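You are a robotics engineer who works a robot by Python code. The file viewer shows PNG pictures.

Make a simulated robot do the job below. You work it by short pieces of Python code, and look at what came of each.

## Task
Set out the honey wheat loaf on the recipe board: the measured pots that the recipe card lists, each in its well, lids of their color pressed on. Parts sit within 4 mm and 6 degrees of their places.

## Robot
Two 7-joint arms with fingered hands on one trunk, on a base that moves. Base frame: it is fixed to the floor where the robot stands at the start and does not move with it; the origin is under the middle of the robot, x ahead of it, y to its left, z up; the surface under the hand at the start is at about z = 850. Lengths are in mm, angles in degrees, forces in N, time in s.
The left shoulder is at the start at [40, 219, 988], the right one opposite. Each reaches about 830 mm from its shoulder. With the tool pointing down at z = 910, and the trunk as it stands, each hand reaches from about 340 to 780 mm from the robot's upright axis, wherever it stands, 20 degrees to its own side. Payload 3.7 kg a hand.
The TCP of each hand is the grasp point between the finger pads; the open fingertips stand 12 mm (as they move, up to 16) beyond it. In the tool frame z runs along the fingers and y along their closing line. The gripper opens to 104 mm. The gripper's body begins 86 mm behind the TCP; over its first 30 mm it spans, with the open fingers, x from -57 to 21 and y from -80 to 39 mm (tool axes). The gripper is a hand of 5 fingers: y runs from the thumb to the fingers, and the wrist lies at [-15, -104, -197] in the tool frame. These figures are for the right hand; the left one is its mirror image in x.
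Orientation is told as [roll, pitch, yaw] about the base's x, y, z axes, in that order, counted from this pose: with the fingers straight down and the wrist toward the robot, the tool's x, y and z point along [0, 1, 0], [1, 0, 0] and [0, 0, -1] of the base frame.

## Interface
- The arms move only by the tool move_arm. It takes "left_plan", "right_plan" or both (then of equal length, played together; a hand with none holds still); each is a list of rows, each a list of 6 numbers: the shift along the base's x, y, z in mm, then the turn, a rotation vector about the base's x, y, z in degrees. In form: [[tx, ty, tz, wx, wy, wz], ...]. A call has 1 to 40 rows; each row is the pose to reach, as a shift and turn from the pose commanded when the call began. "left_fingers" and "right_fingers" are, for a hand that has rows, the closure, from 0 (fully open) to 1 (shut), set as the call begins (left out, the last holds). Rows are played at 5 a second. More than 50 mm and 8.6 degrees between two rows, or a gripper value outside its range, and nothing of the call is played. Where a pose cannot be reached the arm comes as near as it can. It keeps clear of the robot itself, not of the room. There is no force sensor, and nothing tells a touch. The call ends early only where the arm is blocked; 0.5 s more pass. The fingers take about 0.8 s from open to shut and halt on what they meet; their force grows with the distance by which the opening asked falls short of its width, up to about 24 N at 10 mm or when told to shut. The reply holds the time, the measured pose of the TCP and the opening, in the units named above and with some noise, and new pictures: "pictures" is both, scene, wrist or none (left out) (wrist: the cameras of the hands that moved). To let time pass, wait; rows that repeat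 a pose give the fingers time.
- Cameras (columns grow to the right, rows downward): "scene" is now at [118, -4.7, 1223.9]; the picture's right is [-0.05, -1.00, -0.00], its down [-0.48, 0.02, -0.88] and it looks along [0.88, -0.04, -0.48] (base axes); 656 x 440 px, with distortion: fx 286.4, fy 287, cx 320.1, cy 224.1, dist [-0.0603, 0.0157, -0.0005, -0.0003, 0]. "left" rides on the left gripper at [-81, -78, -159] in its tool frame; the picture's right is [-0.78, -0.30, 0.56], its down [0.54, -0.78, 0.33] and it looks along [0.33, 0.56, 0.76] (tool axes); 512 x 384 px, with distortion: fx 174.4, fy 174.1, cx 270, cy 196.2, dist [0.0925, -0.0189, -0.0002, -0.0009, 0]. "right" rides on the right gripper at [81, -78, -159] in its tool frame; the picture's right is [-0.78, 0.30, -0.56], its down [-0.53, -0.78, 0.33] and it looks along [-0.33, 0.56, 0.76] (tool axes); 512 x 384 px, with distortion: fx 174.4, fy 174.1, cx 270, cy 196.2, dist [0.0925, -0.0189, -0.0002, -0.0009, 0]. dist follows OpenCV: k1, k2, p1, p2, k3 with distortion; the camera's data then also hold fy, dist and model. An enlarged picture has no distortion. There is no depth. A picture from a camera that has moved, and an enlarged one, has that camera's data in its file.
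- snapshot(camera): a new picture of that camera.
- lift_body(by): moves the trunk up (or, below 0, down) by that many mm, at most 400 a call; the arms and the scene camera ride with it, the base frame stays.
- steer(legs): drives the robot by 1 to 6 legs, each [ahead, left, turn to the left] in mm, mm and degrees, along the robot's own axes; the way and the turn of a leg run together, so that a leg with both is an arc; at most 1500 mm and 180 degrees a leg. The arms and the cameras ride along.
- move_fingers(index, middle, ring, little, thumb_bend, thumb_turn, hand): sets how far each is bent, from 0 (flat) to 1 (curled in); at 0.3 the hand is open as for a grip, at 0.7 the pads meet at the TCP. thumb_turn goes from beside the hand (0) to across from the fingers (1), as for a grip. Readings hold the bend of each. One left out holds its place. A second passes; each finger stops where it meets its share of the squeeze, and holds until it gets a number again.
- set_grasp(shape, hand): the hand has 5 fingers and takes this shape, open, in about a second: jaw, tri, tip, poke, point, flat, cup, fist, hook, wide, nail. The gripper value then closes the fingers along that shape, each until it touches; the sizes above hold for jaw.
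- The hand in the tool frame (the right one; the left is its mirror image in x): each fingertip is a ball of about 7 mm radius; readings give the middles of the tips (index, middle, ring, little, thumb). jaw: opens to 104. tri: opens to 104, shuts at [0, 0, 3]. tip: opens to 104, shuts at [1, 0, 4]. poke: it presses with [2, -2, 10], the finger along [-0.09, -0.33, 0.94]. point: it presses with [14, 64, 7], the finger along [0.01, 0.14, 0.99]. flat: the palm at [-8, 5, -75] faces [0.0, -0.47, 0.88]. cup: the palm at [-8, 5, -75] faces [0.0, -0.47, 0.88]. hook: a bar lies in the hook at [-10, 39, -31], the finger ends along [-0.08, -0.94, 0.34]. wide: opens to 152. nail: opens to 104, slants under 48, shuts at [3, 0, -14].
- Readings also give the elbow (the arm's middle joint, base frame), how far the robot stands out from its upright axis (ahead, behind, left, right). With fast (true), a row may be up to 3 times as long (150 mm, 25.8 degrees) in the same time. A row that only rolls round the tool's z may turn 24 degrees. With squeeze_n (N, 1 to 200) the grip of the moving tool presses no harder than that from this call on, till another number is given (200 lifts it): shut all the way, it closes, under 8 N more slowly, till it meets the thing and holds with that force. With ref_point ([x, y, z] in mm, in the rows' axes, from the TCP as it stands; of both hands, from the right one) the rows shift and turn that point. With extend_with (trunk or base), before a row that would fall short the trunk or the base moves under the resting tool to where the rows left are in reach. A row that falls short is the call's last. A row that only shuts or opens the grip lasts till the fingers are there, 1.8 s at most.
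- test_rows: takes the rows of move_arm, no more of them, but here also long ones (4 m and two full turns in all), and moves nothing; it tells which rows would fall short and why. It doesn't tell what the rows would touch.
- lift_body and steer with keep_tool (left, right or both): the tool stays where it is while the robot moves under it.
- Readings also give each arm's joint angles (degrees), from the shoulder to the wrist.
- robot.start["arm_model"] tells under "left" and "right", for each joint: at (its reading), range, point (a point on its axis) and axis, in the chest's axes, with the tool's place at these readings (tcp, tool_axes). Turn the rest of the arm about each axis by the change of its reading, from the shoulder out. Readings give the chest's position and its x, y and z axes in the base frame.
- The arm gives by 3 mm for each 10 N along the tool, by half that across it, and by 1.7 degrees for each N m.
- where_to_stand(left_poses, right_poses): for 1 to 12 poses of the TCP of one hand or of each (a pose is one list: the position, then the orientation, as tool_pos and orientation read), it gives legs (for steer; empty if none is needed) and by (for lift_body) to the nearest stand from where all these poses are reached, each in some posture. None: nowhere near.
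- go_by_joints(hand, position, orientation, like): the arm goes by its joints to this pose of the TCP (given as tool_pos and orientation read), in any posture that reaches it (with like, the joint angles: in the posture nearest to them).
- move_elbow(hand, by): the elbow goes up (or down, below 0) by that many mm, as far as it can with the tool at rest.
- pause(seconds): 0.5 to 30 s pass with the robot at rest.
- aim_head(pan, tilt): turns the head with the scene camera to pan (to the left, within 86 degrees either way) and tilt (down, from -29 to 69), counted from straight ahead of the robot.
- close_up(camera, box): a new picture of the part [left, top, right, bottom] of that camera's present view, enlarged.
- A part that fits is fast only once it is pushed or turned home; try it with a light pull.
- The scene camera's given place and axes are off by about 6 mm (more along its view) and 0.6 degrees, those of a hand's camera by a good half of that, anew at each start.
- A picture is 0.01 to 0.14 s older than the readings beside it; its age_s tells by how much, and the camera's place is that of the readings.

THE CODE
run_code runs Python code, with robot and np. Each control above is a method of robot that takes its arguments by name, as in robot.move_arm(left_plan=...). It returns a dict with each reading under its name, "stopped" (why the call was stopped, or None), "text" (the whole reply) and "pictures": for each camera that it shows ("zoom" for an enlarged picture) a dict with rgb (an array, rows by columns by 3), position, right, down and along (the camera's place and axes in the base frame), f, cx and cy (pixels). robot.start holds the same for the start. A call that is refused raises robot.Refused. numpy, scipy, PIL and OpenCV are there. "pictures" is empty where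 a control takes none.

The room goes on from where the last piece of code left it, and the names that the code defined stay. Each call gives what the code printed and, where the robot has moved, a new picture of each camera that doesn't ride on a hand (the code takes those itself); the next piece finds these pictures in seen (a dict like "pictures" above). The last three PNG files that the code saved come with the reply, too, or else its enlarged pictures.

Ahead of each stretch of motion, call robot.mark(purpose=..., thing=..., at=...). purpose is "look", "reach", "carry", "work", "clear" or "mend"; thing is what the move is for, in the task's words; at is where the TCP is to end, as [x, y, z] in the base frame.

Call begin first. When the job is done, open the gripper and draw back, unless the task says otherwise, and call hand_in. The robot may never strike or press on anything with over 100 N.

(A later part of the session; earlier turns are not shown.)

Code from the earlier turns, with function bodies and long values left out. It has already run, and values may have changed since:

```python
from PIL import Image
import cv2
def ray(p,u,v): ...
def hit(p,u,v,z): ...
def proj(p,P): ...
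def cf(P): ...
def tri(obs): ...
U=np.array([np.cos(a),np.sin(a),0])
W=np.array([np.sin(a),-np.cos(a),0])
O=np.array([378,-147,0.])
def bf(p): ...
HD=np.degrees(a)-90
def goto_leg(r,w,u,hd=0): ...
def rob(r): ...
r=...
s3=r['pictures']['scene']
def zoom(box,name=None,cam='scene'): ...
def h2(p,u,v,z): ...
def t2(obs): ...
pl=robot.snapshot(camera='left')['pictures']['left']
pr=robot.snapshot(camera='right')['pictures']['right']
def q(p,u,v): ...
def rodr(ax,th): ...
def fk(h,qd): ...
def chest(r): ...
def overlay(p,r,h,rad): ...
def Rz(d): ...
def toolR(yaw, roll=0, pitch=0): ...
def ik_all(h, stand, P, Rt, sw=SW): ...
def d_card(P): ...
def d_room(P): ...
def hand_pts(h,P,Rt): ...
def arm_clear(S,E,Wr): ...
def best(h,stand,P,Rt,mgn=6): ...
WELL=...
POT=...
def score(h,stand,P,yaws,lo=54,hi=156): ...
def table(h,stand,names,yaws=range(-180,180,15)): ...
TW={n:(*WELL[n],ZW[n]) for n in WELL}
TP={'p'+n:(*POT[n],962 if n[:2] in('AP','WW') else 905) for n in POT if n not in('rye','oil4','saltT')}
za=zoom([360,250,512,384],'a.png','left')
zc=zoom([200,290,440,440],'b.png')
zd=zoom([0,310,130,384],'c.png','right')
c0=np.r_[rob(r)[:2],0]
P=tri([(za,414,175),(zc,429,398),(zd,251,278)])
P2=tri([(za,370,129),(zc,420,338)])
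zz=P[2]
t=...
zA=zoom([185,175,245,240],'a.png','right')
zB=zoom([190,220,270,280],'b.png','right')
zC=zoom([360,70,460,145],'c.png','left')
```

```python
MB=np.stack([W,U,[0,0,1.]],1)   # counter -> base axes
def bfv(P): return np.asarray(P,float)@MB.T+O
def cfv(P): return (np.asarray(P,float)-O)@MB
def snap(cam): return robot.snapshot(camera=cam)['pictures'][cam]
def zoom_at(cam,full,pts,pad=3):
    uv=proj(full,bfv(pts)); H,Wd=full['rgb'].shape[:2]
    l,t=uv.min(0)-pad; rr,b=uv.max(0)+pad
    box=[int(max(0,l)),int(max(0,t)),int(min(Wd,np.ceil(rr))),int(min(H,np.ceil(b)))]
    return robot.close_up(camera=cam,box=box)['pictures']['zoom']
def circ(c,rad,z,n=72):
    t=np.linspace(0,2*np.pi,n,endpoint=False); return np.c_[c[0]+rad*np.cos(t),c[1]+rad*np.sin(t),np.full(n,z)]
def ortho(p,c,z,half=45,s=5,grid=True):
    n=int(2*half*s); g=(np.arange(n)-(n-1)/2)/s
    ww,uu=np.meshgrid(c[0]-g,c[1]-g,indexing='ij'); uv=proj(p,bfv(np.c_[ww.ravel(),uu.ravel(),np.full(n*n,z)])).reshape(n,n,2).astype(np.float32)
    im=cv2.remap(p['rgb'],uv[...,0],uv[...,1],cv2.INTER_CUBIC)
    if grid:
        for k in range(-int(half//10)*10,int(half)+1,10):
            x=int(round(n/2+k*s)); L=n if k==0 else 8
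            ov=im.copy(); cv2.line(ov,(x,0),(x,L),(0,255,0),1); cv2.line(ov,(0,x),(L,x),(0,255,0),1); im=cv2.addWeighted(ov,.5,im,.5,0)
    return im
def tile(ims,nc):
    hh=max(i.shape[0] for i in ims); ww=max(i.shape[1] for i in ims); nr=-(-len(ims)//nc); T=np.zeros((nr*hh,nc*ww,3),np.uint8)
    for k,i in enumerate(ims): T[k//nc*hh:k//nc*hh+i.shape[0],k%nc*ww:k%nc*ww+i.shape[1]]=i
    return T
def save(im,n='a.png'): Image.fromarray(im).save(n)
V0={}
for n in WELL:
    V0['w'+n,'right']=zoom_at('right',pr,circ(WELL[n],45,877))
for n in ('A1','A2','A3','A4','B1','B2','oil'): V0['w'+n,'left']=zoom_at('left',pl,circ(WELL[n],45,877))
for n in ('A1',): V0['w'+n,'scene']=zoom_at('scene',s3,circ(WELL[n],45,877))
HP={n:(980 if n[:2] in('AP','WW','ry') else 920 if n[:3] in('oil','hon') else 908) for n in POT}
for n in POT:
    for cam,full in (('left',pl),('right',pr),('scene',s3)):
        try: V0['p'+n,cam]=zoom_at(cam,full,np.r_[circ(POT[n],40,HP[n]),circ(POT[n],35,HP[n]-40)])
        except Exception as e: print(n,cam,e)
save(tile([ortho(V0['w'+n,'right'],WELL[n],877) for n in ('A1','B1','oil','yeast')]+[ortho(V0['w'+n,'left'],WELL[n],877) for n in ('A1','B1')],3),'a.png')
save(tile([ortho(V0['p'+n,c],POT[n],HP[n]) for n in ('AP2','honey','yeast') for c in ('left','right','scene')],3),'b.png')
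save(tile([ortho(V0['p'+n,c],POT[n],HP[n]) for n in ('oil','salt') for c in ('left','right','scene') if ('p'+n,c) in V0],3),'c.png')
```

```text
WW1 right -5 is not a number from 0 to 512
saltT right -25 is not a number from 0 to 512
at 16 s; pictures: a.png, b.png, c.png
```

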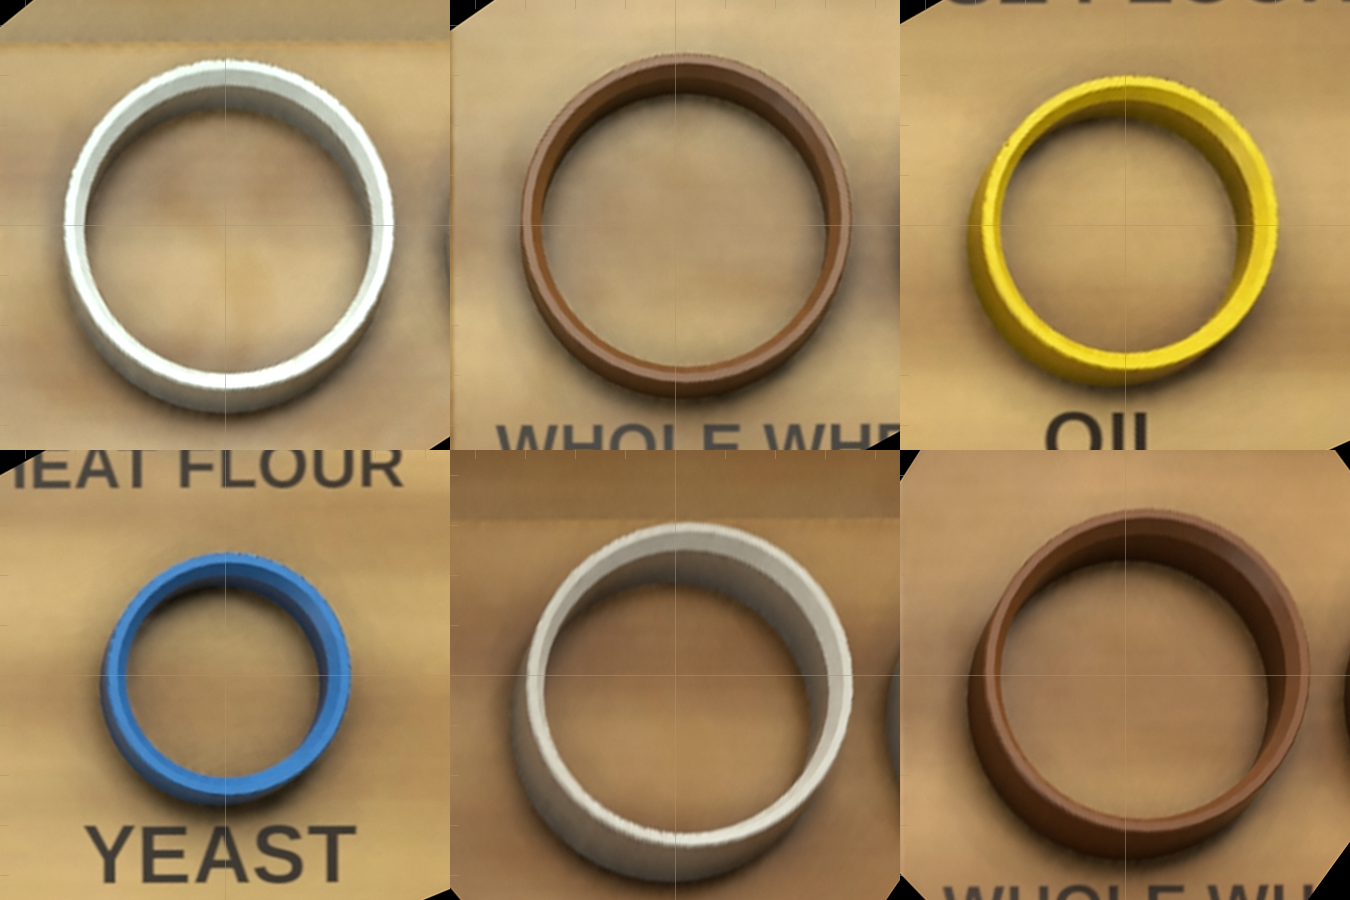

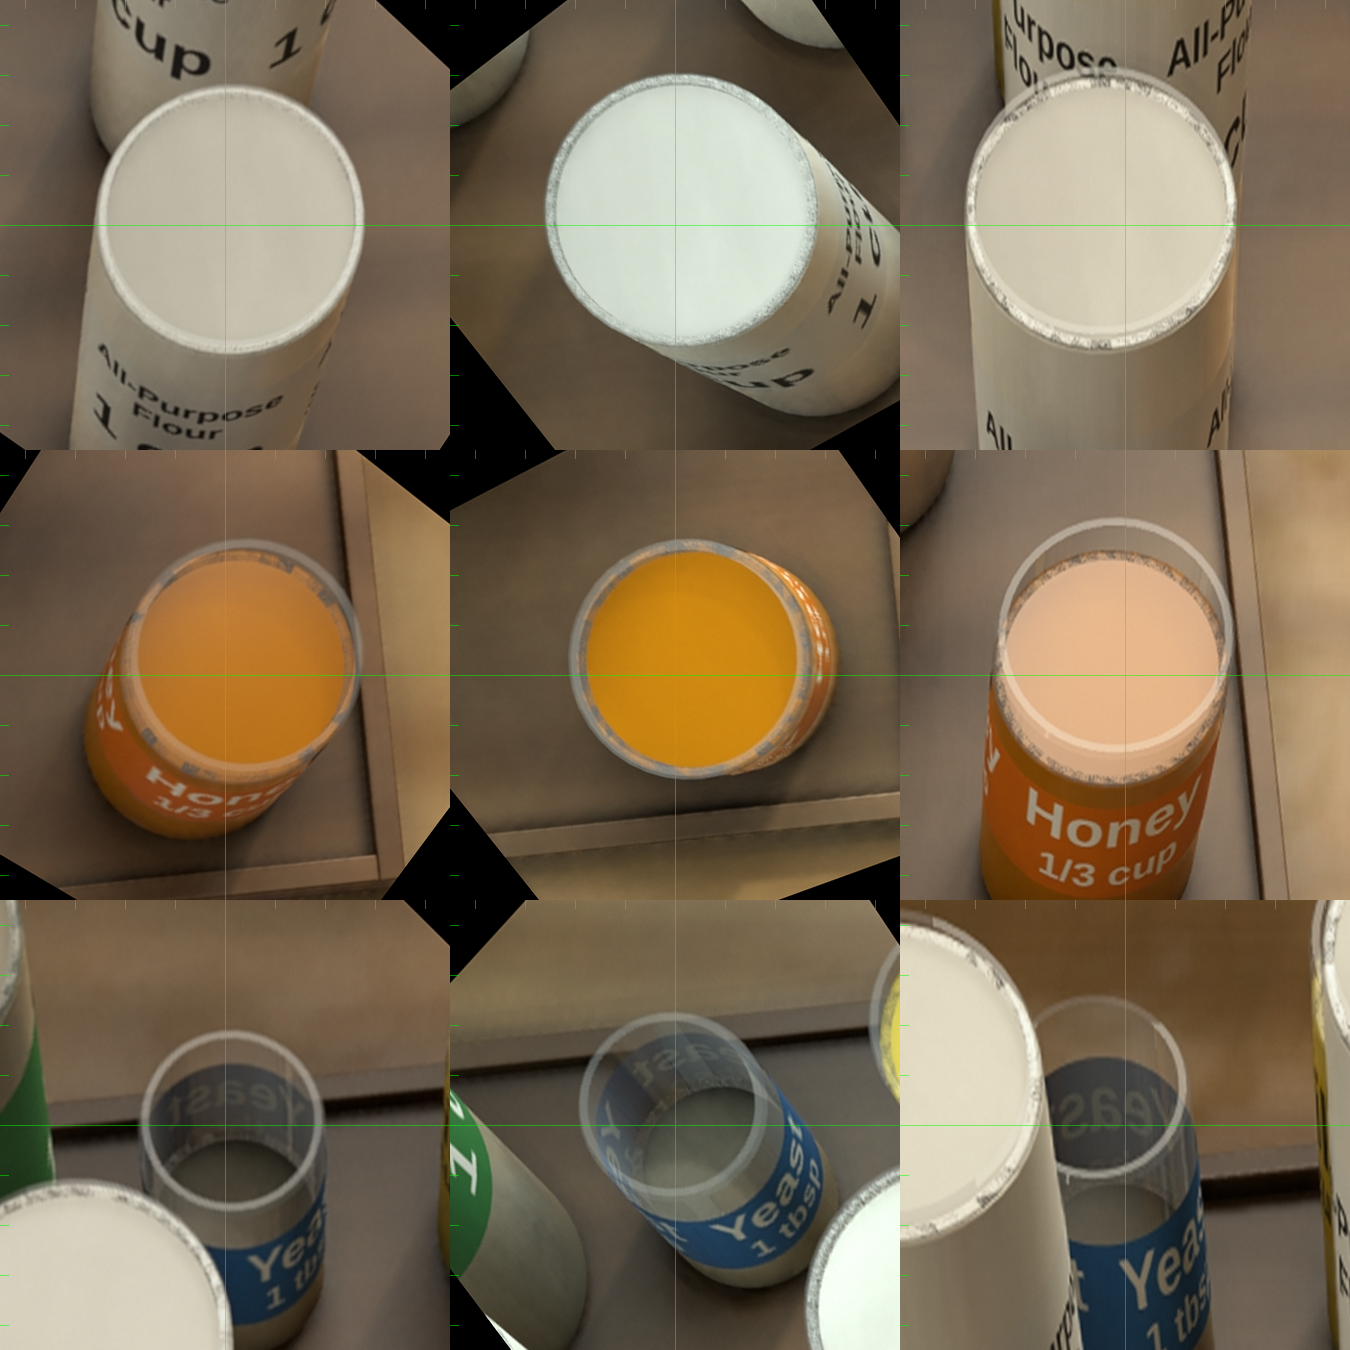

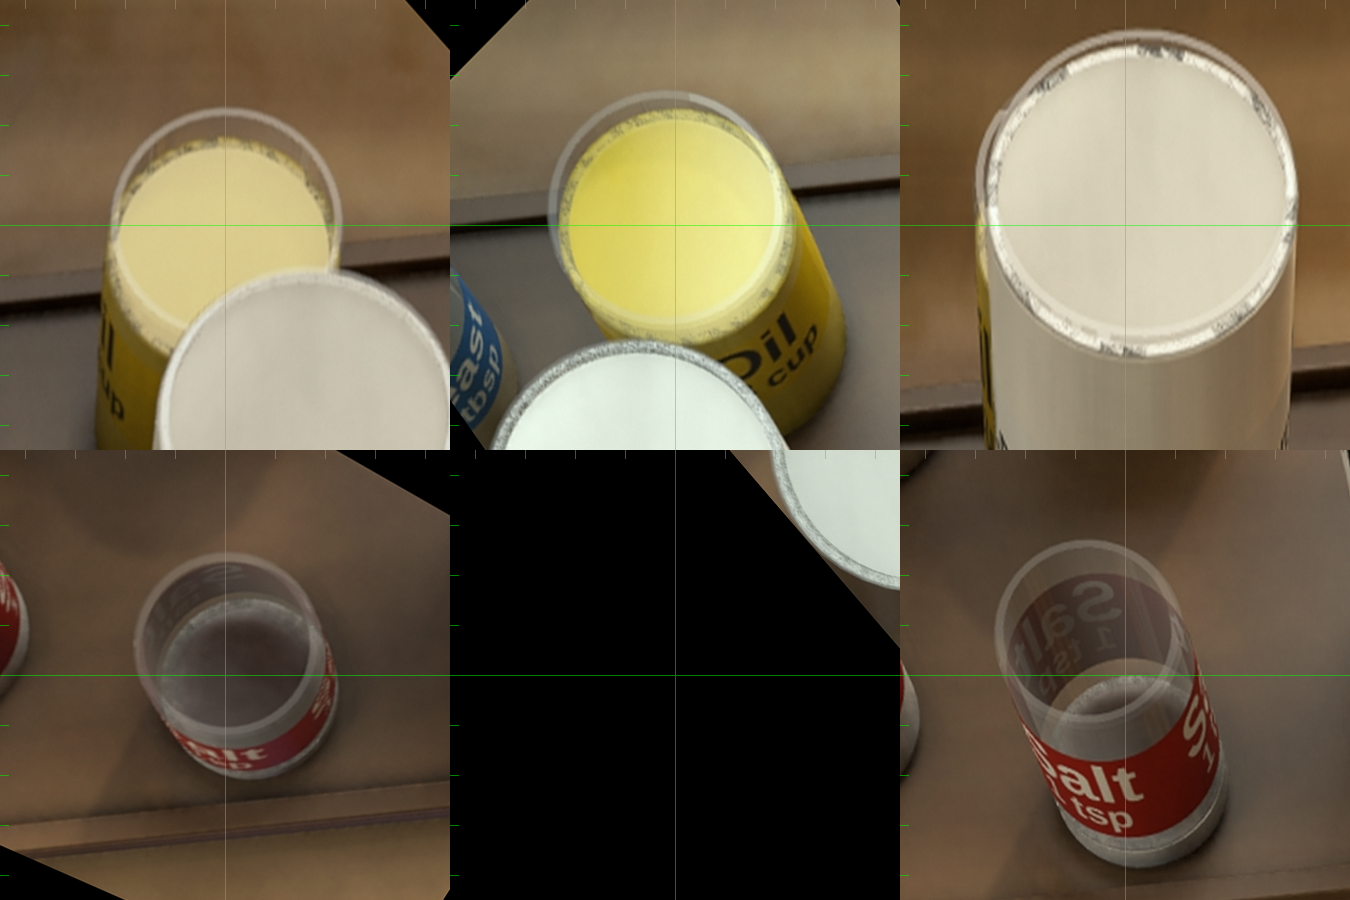

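```python
def table2(h,stand,names,yaws):
    print(h,stand); print('%8s'%'',' '.join('%8d'%y for y in yaws))
    for n,P in names.items():
        row=[]
        for y in yaws:
            X,rr=hand_pts(h,P,toolR(y)); b=best(h,stand,P,toolR(y))
            if (d_room(X)-rr).min()<10: row.append('h'); continue
            if b is None: row.append('-'); continue
            g=b['good']; g=np.round(g[(g>=30)&(g<=160)])
            if not len(g): row.append('x'); continue
            sp=np.split(g,np.where(np.diff(g)>7)[0]+1); s_=max(sp,key=len); row.append('%d-%d'%(s_[0],s_[-1]))
        print('%8s'%n,' '.join('%8s'%x for x in row))
for stn in ((-268,780,-35,1228),(-268,880,-35,1228),(-268,980,-35,1228)):
    table2('left',stn,{**TW,**TP},list(range(-135,61,15)))
```

```text
4-120        h        h        h        h        h        h        h        h        h        h        h        h
    salt  108-132  108-132        h        h        h        h        h        h        h        h        h        h        h        h
    pAP1   84-156   78-156   66-156   54-156   48-156   78-156  102-156  114-156    36-66  120-156  108-156        -        -        -
    pAP2   78-156   72-156   60-156   48-156   36-156   36-156   36-156   36-156   36-156   36-156        h        h        x        h
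    pAP3   90-120   72-156   54-156   42-156   36-156   36-156   36-156   36-156   36-156   36-156   36-156   36-156   36-156   66-156
    pAP4        -   96-120   72-156   54-156   36-156   36-156   36-156   36-156   36-156   36-156   36-156   36-156   36-156   36-156
    pAP5        -        -        -        -   36-156   36-156   36-156   36-156   36-156   36-156   36-156   36-156   36-156   36-156
    pWW1  114-156  102-156   84-156   72-156   54-156   42-156   36-156   36-156   84-156  102-156  102-156   96-156   78-156   36-156
    pWW2        -        -        -        -        -        -        -   36-156   36-156   36-156   36-156   36-156   36-156   36-156
  pyeast        -        -        -        -        -   36-132   36-108   36-156   36-156   36-156   36-156   36-156   36-156   36-156
    poil        -        -        -        -   36-132   36-120   36-156   36-156   36-156   36-156   36-156   36-156   36-108   36-114
  phoney        h        h        h        h   36-156   84-156   90-156   96-156        -        -        -        h        h        h
   psalt   90-156   78-156   72-156   60-156   90-156  108-156  120-156    36-66    36-66    36-66    36-66    36-66  120-156  108-156
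left (-268, 880, -35, 1228)
             -135     -120     -105      -90      -75      -60      -45      -30      -15        0       15       30       45       60
      A1        -        -        -   36-132   36-126   36-126   36-120   36-120   36-120   42-120   54-126   60-126   66-132   78-132
      A2        -        -        -        -   48-132   36-126   42-126   48-126   60-126   72-126   78-132   84-132   90-132   96-138
      A3        -        -        -        -        -   78-132   72-132   78-132   84-132   90-132   96-132   96-138        -        -
      A4        -        -        -        -        -        -   96-138   96-138   96-138   96-138        -        -        -        -
      A5        -        -        -        -        -        -        -        -        -        -        -        -        -        -
      B1   54-132   36-126   36-120   36-120   36-156   36-156   36-150   36-150   60-144   78-144   84-138   84-120   84-126   96-126
      B2   72-132   48-132   36-126   36-126   36-120   48-120   60-144   72-138   78-120   84-126   84-126   84-126   84-132   96-132
     oil        -        -  114-138   96-132   90-132   96-132   96-132  102-132  102-132  108-132  114-132  120-138  126-138        -
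   honey        -        -        -        -  114-138  108-138  108-138  108-138  126-138        x        x        -        -        -
   yeast   60-126   54-126        h        h        h        h        h        h        h        h        h        h        h        h
    salt  120-138  108-132        h        h        h        h        h        h        h        h        h        h        h        h
    pAP1   72-156   60-156   54-156   48-156   42-156   36-156   78-156   84-156        -        -        -        -        -        -
    pAP2   66-156   60-156   48-156   42-156   36-156   36-156   36-156   36-156   36-156   36-156        h        h        x        h
    pAP3   72-120   60-156   42-156   36-156   36-156   36-156   36-156   36-156   36-156   36-156   36-156   36-156   72-156   84-156
    pAP4  120-156   72-156   54-156   42-156   36-156   36-156   36-156   36-156   36-156   36-156   36-156   36-156   42-156   72-156
    pAP5  132-156   90-156   66-156   54-156   36-156   36-156   36-156   36-156   36-156   36-156   36-156   36-156   36-156   36-156
    pWW1   90-156   78-156   72-156   60-156   48-156   36-156   36-156   78-156   90-156   96-156   90-156   78-156   36-156   54-156
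    pWW2        -        -        -        -        -   36-156   36-156   36-156   36-156   36-156   36-156   36-156   36-156   36-156
  pyeast        -        -        -   36-132   36-126   36-156   36-156   36-156   36-156   36-156   36-156   36-156   36-108   36-114
    poil        -        -        -   36-132   36-126   36-114   36-156   36-156   36-156   36-156   36-108   36-114   36-114   36-120
  phoney        h        h        h        h   36-156   36-156        -        -        -        -        -        h        h        h
   psalt   78-156   66-156   60-156   54-156   96-156  108-156  120-156    36-66    36-66    36-66        -        -        -        -
left (-268, 980, -35, 1228)
             -135     -120     -105      -90      -75      -60      -45      -30      -15        0       15       30       45       60
      A1        -        -        -        -   36-132   36-132   36-126   36-126   36-126   36-132   42-132   48-132   60-138        -
      A2        -        -        -        -        -   36-132   36-132   36-132   48-132   66-132   72-138        -        -        -
      A3        -        -        -        -        -        -        -   78-138        -        -        -        -        -        -
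      A4        -        -        -        -        -        -        -        -        -        -        -        -        -        -
      A5        -        -        -        -        -        -        -        -        -        -        -        -        -        -
      B1   36-132   36-132   36-126   36-126   36-120   36-120   36-120   36-120   48-132   66-126   72-126   72-132   84-132   96-132
      B2        -   36-138   36-132   36-132   36-126   36-126   42-126   60-126   72-132   84-132   84-132   84-138   90-138   90-138
     oil        -        -        -        -  102-138  102-138  102-138  108-138  132-138        x        x        -        -        -
   honey        -        -        -        -        -        -        -        -        -        -        -        -        -        -
   yeast   48-132   42-132        h        h        h        h        h        h        h        h        h        h        h        h
    salt        -        -        h        h        h        h        h        h        h        h        h        h        h        h
    pAP1   60-156   54-156   42-156   36-156   36-156   36-156        -        -        -        -        -        -        -        -
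    pAP2   60-156   48-156   36-156   36-156   36-156   36-156   36-156   36-156   36-156   36-150        h        h        x        h
    pAP3   60-120   48-114   36-156   36-156   36-156   36-156   36-156   36-156   36-156   36-150   36-150   66-144   84-144   96-138
    pAP4   72-156   60-156   48-156   36-156   36-156   36-156   36-156   36-156   36-156   36-156   36-156   48-156   72-156   90-156
    pAP5   84-156   66-156   54-156   42-156   36-156   36-156   36-156   36-156   36-156   36-156   36-156   36-156   54-156   78-156
    pWW1   78-156   66-156   60-156   48-156   42-156   36-156   36-156   36-156   36-156   36-156   36-156        -        -   84-156
    pWW2        -        -   60-126   36-156   36-156   36-156   36-156   36-156   36-156   36-156   36-156   36-156   36-156   42-156
  pyeast        -        -   36-132   36-126   36-120   36-114   36-108   36-156   36-156   36-108   36-156   36-114   36-120   54-120
    poil        -        -   36-132   36-126   36-126   36-120   36-114   36-114   36-114   36-114   36-120   36-120   36-126   60-126
  phoney        h        h        h        h   36-156   36-156        -        -        -        -        -        h        h        h
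   psalt   66-156   60-156   48-156   42-156   84-156   90-156   96-156        -        -        -        -        -        -        -
at 16 s; pictures: none, as the robot has not moved
```

```python
table2('left',(-268,770,-35,1228),TW,list(range(-135,31,15)))
table2('left',(-268,780,-48,1228),{**TW,**TP},list(range(-135,31,15)))
def swivel(h,r):
    c,Rc=chest(r); T,R,pts,axs=fk(h,r[h+'_joint angles']); S,E,Wr=pts[1],pts[3],pts[5]
    n=(Wr-S)/np.linalg.norm(Wr-S); dn=np.array([0,0,-1.])+n*n[2]; dn/=np.linalg.norm(dn); out=np.cross(n,dn)*(1 if h=='left' else -1)
    return np.degrees(np.arctan2((E-S)@out,(E-S)@dn))
print(swivel('left',r),swivel('right',r))
```

```text
left (-268, 770, -35, 1228)
             -135     -120     -105      -90      -75      -60      -45      -30      -15        0       15       30
      A1        -        -        -        -   54-126   42-120   42-114   48-156   54-156   66-156   72-114   78-120
      A2        -        -        -   90-132   78-126   66-120   66-120   72-120   78-120   84-120   84-120   90-126
      A3        -        -        -        -   90-132   90-126   84-126   84-126   90-126   90-126   96-126   96-132
      A4        -        -        -        -   96-132   96-132   96-132   96-132   96-132   96-132   96-132   96-132
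      A5        -        -        -        -        -   96-138   96-132   96-132   96-132   96-138   96-138        -
      B1   66-126   54-120   36-114   36-156   36-156   36-156   42-156   60-156   78-156   90-156   90-150   90-150
      B2   90-126   72-126   66-120   60-114   60-156   72-156   78-156   84-156   90-150   90-144   90-144   90-138
     oil        -  108-132  108-132  102-126   96-126  102-126  102-120  102-120  108-126  108-126  108-126  102-132
   honey        -        -  114-138  108-132  102-132  102-132  102-132  102-132  102-132  108-132  114-132  114-138
   yeast   90-120   90-120        h        h        h        h        h        h        h        h        h        h
    salt  108-132  108-126        h        h        h        h        h        h        h        h        h        h
left (-268, 780, -48, 1228)
             -135     -120     -105      -90      -75      -60      -45      -30      -15        0       15       30
      A1        -        -        -   66-114   48-156   42-156   42-156   48-156   54-156   66-156   72-156   78-156
      A2        -        -   84-126   78-120   72-156   60-156   66-156   72-156   78-156   78-156   84-156  120-156
      A3        -        -   78-132   90-120   84-114   84-156   84-156   84-156   84-156   90-156   90-114   90-120
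      A4        -        -        -   84-126   90-126   90-120   90-120   90-120   90-120   90-120   90-126   90-126
      A5        -        -        -        -   84-132   84-126   84-126   90-126   90-126   90-126   90-132   90-132
      B1   72-156   54-156   42-156   36-156   36-156   36-156   48-156   66-156   84-156   90-156   90-156   90-156
      B2   78-114   66-156   60-156   60-156   60-156   72-156   78-156   84-156   90-156   90-156   90-156   90-156
     oil  102-132  102-126   96-120   90-114  126-156   96-156  120-156  102-156  126-150  132-150   96-120   96-120
   honey  108-138  102-132   96-126   96-126   96-120   96-120   96-120   96-120   96-126   96-126   96-126   96-132
   yeast   84-156   84-156        h        h        h        h        h        h        h        h        h        h
    salt  102-120  102-120        h        h        h        h        h        h        h        h        h        h
    pAP1   90-156   78-156  102-156  126-156  144-156    42-60    36-60    36-60    36-60    36-60    36-60        -
    pAP2   84-156   72-156   66-156   54-156   42-156  102-156  120-156    36-60    36-60    36-66        h        h
    pAP3   90-156   78-156   60-156   48-156   36-156   36-156   36-156   36-156   36-156   36-156   36-156   36-156
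    pAP4  120-156  102-156   78-156   60-156   42-156   36-156   36-156   36-156   90-156   96-156   96-156   84-156
    pAP5        -        -        -        -        -   36-156   36-156   36-156   36-156  102-156  108-156  102-156
    pWW1  120-156  108-156   96-156   78-156   60-156   96-156  132-156    36-54    36-54    36-54    36-60    36-60
    pWW2        -        -        -        -        -        -        -        -   36-156   36-156   36-156   36-156
  pyeast        -        -        -        -        -   36-156   36-156   36-156   36-156   36-156   36-156   36-156
    poil        -        -        -        -   36-156   36-156   36-156   36-156   36-156   36-156   36-156   36-156
  phoney        h        h        h        h  126-156    36-66    36-66    36-66        -        -        -        h
   psalt   96-156  108-156  120-156  132-156  144-156    48-60    36-60    36-60    36-66    36-66    36-66    36-66
77.40899590181319 76.45794918341022
at 16 s; pictures: none, as the robot has not moved
```

```python
LOG=[]
def rd(r,h='left',tag=''):
    P=cfv(r[h+'_tool_pos']); c,Rc=chest(r); T,R,pts,axs=fk(h,r[h+'_joint angles']); X=cfv(pts@Rc.T+c)
    ca=float(arm_clear(X[1][None],X[3][None],X[5][None])[0])
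    o=r[h+'_orientation']; LOG.append((tag,h,{k:v for k,v in r.items() if k not in('pictures','text')}))
    print(tag,'t',r['time_s'],'P',P,'ori',np.array([o[0],o[1],(o[2]-HD+180)%360-180]),'wd',r[h+'_width'],'sw %.0f clr %.0f'%(swivel(h,r),ca),'q',np.array(r[h+'_joint angles']).round().astype(int),'cz',c[2],'STOP '+str(r['stopped']) if r['stopped'] else '')
robot.mark(purpose='reach',thing='measured pots',at=bfv([140,650,1340]).tolist())
r=robot.lift_body(by=40)
r=robot.steer(legs=[goto_leg(r,-272,780,-36)]); print(rob(r),r['stopped'])
r=robot.aim_head(pan=52,tilt=44); rd(r); rd(r,'right'); print(r['stands out'],r['trunk travel left (down, up)'],cfv(r['chest position']))
s4=r['pictures']['scene']; pl4=snap('left'); pr4=snap('right')
save(cv2.resize(pl4['rgb'],None,fx=2,fy=2,interpolation=cv2.INTER_CUBIC),'a.png');save(cv2.resize(pr4['rgb'],None,fx=2,fy=2,interpolation=cv2.INTER_CUBIC),'b.png')
```

```text
[-264.9  786.6  -35.6] None
 t 21.1 P [ 139.7  661.9 1342.6] ori [ -0.1   0.1 -35.9] wd 103.7 sw 77 clr 167 q [ 119   35  -60  103   89 -116   66] cz 1224.9 
 t 21.1 P [  42.9  286.1 1357.7] ori [  0.    0.1 -35.8] wd 103.6 sw 77 clr 472 q [ 122   36  -76   72  -98   99 -145] cz 1224.9 
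[623.0, 295.0, 460.0, 461.0] [-463.0, 9.0] [-265.7  785.7 1224.9]
at 21 s; pictures: scene, a.png, b.png
```

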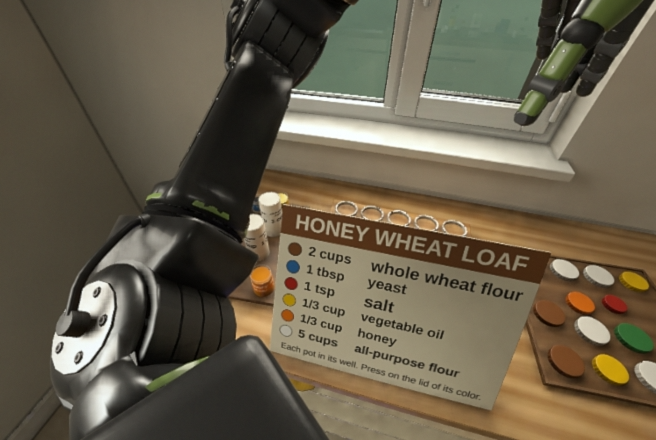

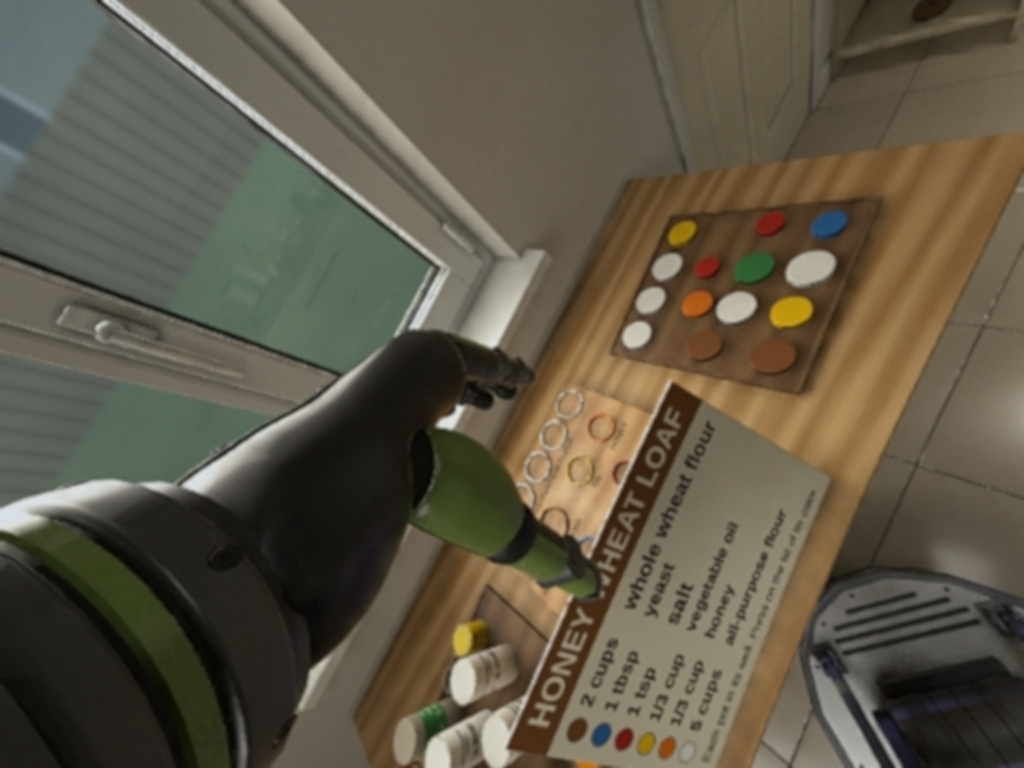

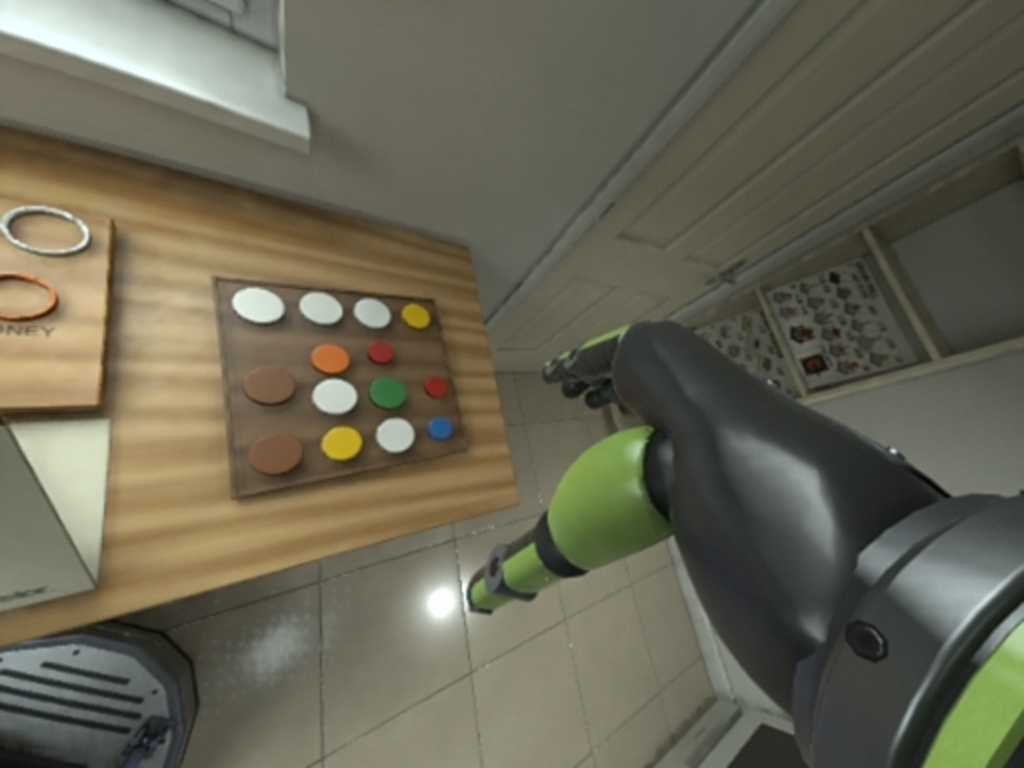

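```python
from scipy.ndimage import gaussian_filter, map_coordinates
RW=dict(A=32.8,B=32.8,o=29.5,h=29.5,y=24.6,s=24.6)
def prad(n): return 26.8 if n[:2] in('AP','WW','ry') else 23.4 if n[:3] in('oil','hon') else 18.5
def model(kind,R,fill=None):
    # (radius, dz, part, weight): part all / near / far / side
    if kind=='ring': return [(R,0,'all',1.5),(R-4.3,-2,'all',.7),(R,-8.5,'near',1),(R-4.3,-8.5,'far',1)]
    if kind=='pot': return [(R,0,'all',1.5),(R-1.3,0,'all',.8),(R,-25,'side',1)]+([(R,-fill,'far',.5)] if fill else [])
    if kind=='lid': return [(R,0,'far',1.5),(R-.6,0,'near',.7),(R,-(fill or 12),'near',.8)]
def curves(p,c,z,mod):
    C=cfv(p['position']); to=C[:2]-np.array(c[:2]); D=np.linalg.norm(to); a0=np.arctan2(to[1],to[0]); PP=[];NN=[];WW=[]
    for R,dz,part,wt in mod:
        lim=np.arccos(min(R/D,1)) if D>R else 0
        if part=='side':
            if D<2.2*R: continue
            for sg in (1,-1):
                t=a0+sg*lim; zz=np.linspace(-2,dz,14); n=np.array([np.cos(t),np.sin(t)])
                PP.append(np.c_[np.tile(c[:2]+R*n,(14,1)),z+zz]);NN.append(np.tile(n,(14,1)));WW.append(np.full(14,wt))
            continue
        t=np.linspace(-np.pi,np.pi,96,endpoint=False)
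        if part=='near': t=t[np.abs(t)<lim*.85]
        if part=='far': t=t[np.abs(t)>1.9] if dz<0 else t[np.abs(t)>=lim*.9]
        n=np.c_[np.cos(t+a0),np.sin(t+a0)]; PP.append(np.c_[np.array(c[:2])+R*n,np.full(len(t),z+dz)]);NN.append(n);WW.append(np.full(len(t),wt))
    P=np.concatenate(PP); k=(z-C[2])/(P[:,2]-C[2]); return (C+(P-C)*k[:,None])[:,:2],np.concatenate(NN),np.concatenate(WW)
def fit(p,c,z,mod,rng=8,s=5,tau=5.,half=None):
    c=np.array(c[:2],float); half=half or int(mod[0][0]+rng+10); im=ortho(p,c,z,half,s,False); n=im.shape[0]; f=im.astype(np.float32)
    val=cv2.erode((im.sum(2)>0).astype(np.uint8),np.ones((9,9)))
    gw=-gaussian_filter(f,(1.3,1.3,0),order=(1,0,0))*val[...,None]; gu=-gaussian_filter(f,(1.3,1.3,0),order=(0,1,0))*val[...,None]
    X,N,Wt=curves(p,c,z,mod); rc=(n-1)/2-(X-c)*s
    def sc(off):
        rr_=(rc[None,:,0]-off[:,0:1]*s).astype(np.float32); cc=(rc[None,:,1]-off[:,1:2]*s).astype(np.float32)
        A=cv2.remap(gw,cc,rr_,cv2.INTER_LINEAR);B=cv2.remap(gu,cc,rr_,cv2.INTER_LINEAR)
        gn=np.linalg.norm(A*N[None,:,0:1]+B*N[None,:,1:2],axis=2); gt=np.linalg.norm(-A*N[None,:,1:2]+B*N[None,:,0:1],axis=2)
        return (np.tanh(np.maximum(gn-gt,0)/tau)*Wt).sum(1)/Wt.sum()
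    g=np.arange(-rng,rng+.01,.3); off=np.stack(np.meshgrid(g,g),-1).reshape(-1,2); o=off[sc(off).argmax()]
    g=np.arange(-.4,.41,.05); off=o+np.stack(np.meshgrid(g,g),-1).reshape(-1,2); S=sc(off); o=off[S.argmax()]
    vis=im.copy()
    for y,x in rc-o*s: cv2.circle(vis,(int(round(x)),int(round(y))),1,(255,0,255),-1)
    return c+o,float(S.max()),vis
def pmod(n): return model('pot',prad(n),4.5 if prad(n)>25 else 9 if n in('oil','honey') else None)
OBS=[]  # (stance, camera, picture, object, pixel, score)
def addobs(stc,cam,p,name,c,z,sc):
    uv=proj(p,bfv([c[0],c[1],z]))[0]; OBS.append(dict(st=stc,cam=cam,p={k:v for k,v in p.items() if k!='rgb'},name=name,uv=uv,sc=sc))
def lab(v,t,sz=220):
    v=cv2.resize(v,(sz,sz),interpolation=cv2.INTER_AREA); cv2.putText(v,t,(3,13),0,.42,(0,255,0),1); return v
F0={};ims=[]
for (n,cam),p in V0.items():
    if n[0]=='w': c,S,v=fit(p,WELL[n[1:]],877,model('ring',RW[n[1]]),rng=14 if cam=='scene' else 8); z=877
    else: z=HP[n[1:]]; c,S,v=fit(p,POT[n[1:]],z,pmod(n[1:]),rng=11)
    F0[n,cam]=(c,z,S); ims.append(lab(v,'%s %s %.2f'%(n,cam[0],S)))
save(tile(ims[:30],6),'a.png');save(tile(ims[30:],6),'b.png')
```

```text
at 21 s; pictures: a.png, b.png
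```

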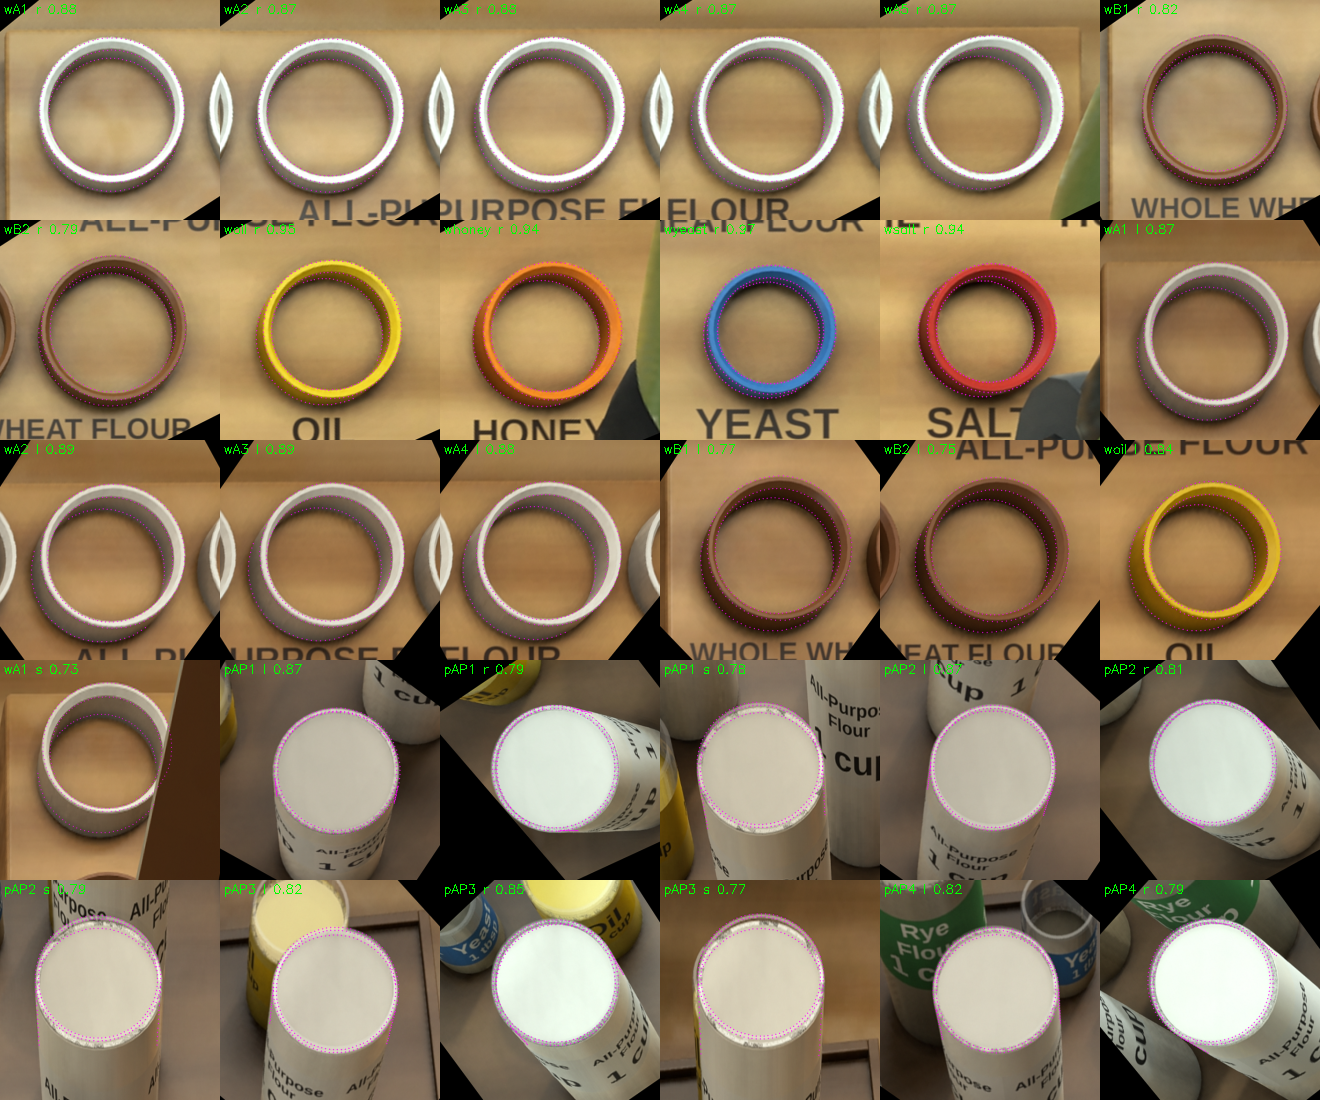

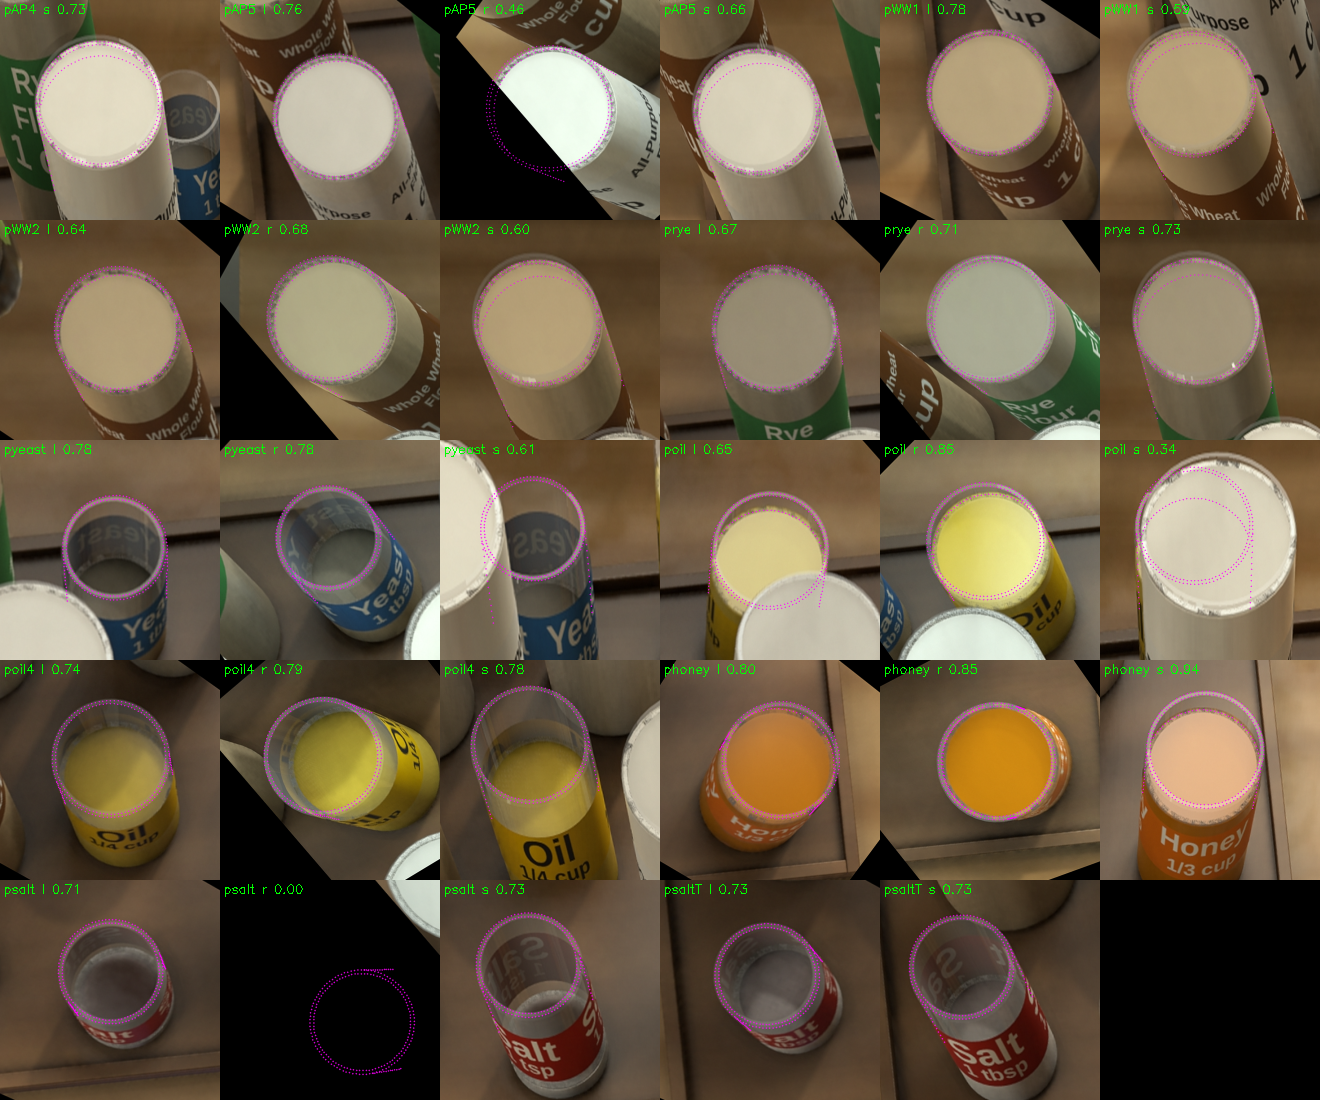

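```python
def model(kind,R,fill=None):
    if kind=='ring': return [(R,0,'all',1.5),(R-4.3,-2,'all',.7),(R,-8,'near',1),(R-4.3,-8,'far',1)]
    if kind=='flour': return [(R,0,'all',1.5),(R-1.5,0,'all',.7),(R,3,'far',.4),(R,-25,'side',1)]
    if kind=='pot': return [(R,0,'all',1.5),(R-1.3,0,'all',.8),(R,-25,'side',1)]+([(R,-fill,'far',.5)] if fill else [])
    if kind=='lid': return [(R,0,'far',1.5),(R-.6,0,'near',.7),(R,-(fill or 12),'near',.5)]
def pmod(n): return model('flour',26.7) if prad(n)>25 else model('pot',prad(n),8 if n in('oil','honey') else None)
OBS=[]
for (n,cam),p in V0.items():
    if (n,cam) in (('pAP5','right'),('poil','scene'),('psalt','right')): continue
    c,z,S=F0[n,cam]
    if n[0]=='w': c,S,v=fit(p,c,877,model('ring',RW[n[1]]),rng=3)
    else: c,S,v=fit(p,c,z,pmod(n[1:]),rng=4)
    addobs(0,cam,p,n,c,z,S)
LIDPX=dict(W1=(258,304),W2=(321,307),W3=(372,312),Y1=(416,315),O=(330,358),R1=(380,351),Br1=(270,384),W4=(335,395),G=(388,392),R2=(436,386),Br2=(276,452),Y2=(341,442),W5=(395,434),Bl=(440,427))
LID={n:h2(pr4,*uv,868)[:2] for n,uv in LIDPX.items()}; print(LID)
V1={}
for n in LID:
    for cam,full in (('left',pl4),('right',pr4)): V1['l'+n,cam]=zoom_at(cam,full,circ(LID[n],45,868))
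for n in ('W1','W2','W3','O','R1','Br1','W4','Br2','Y2'): V1['l'+n,'scene']=zoom_at('scene',s4,circ(LID[n],45,868))
save(tile([ortho(V1['l'+n,c],LID[n],868) for n in ('W4','Y2','R1') for c in ('left','right','scene')],3),'a.png')
save(tile([lab(ortho(V1['l'+n,'right'],LID[n],868),n,270) for n in LID],5),'b.png')
```

```text
{'W1': array([406.4, 407.2]), 'W2': array([414.7, 325.4]), 'W3': array([417. , 245.7]), 'Y1': array([422.2, 163.9]), 'O': array([317.4, 318.9]), 'R1': array([335.7, 240.2]), 'Br1': array([270. , 396.8]), 'W4': array([250.2, 315.9]), 'G': array([253.9, 234.8]), 'R2': array([265. , 145.3]), 'Br2': array([163.8, 391.8]), 'Y2': array([169.3, 312.2]), 'W5': array([174.3, 230.9]), 'Bl': array([180.2, 149.3])}
at 21 s; pictures: a.png, b.png
```

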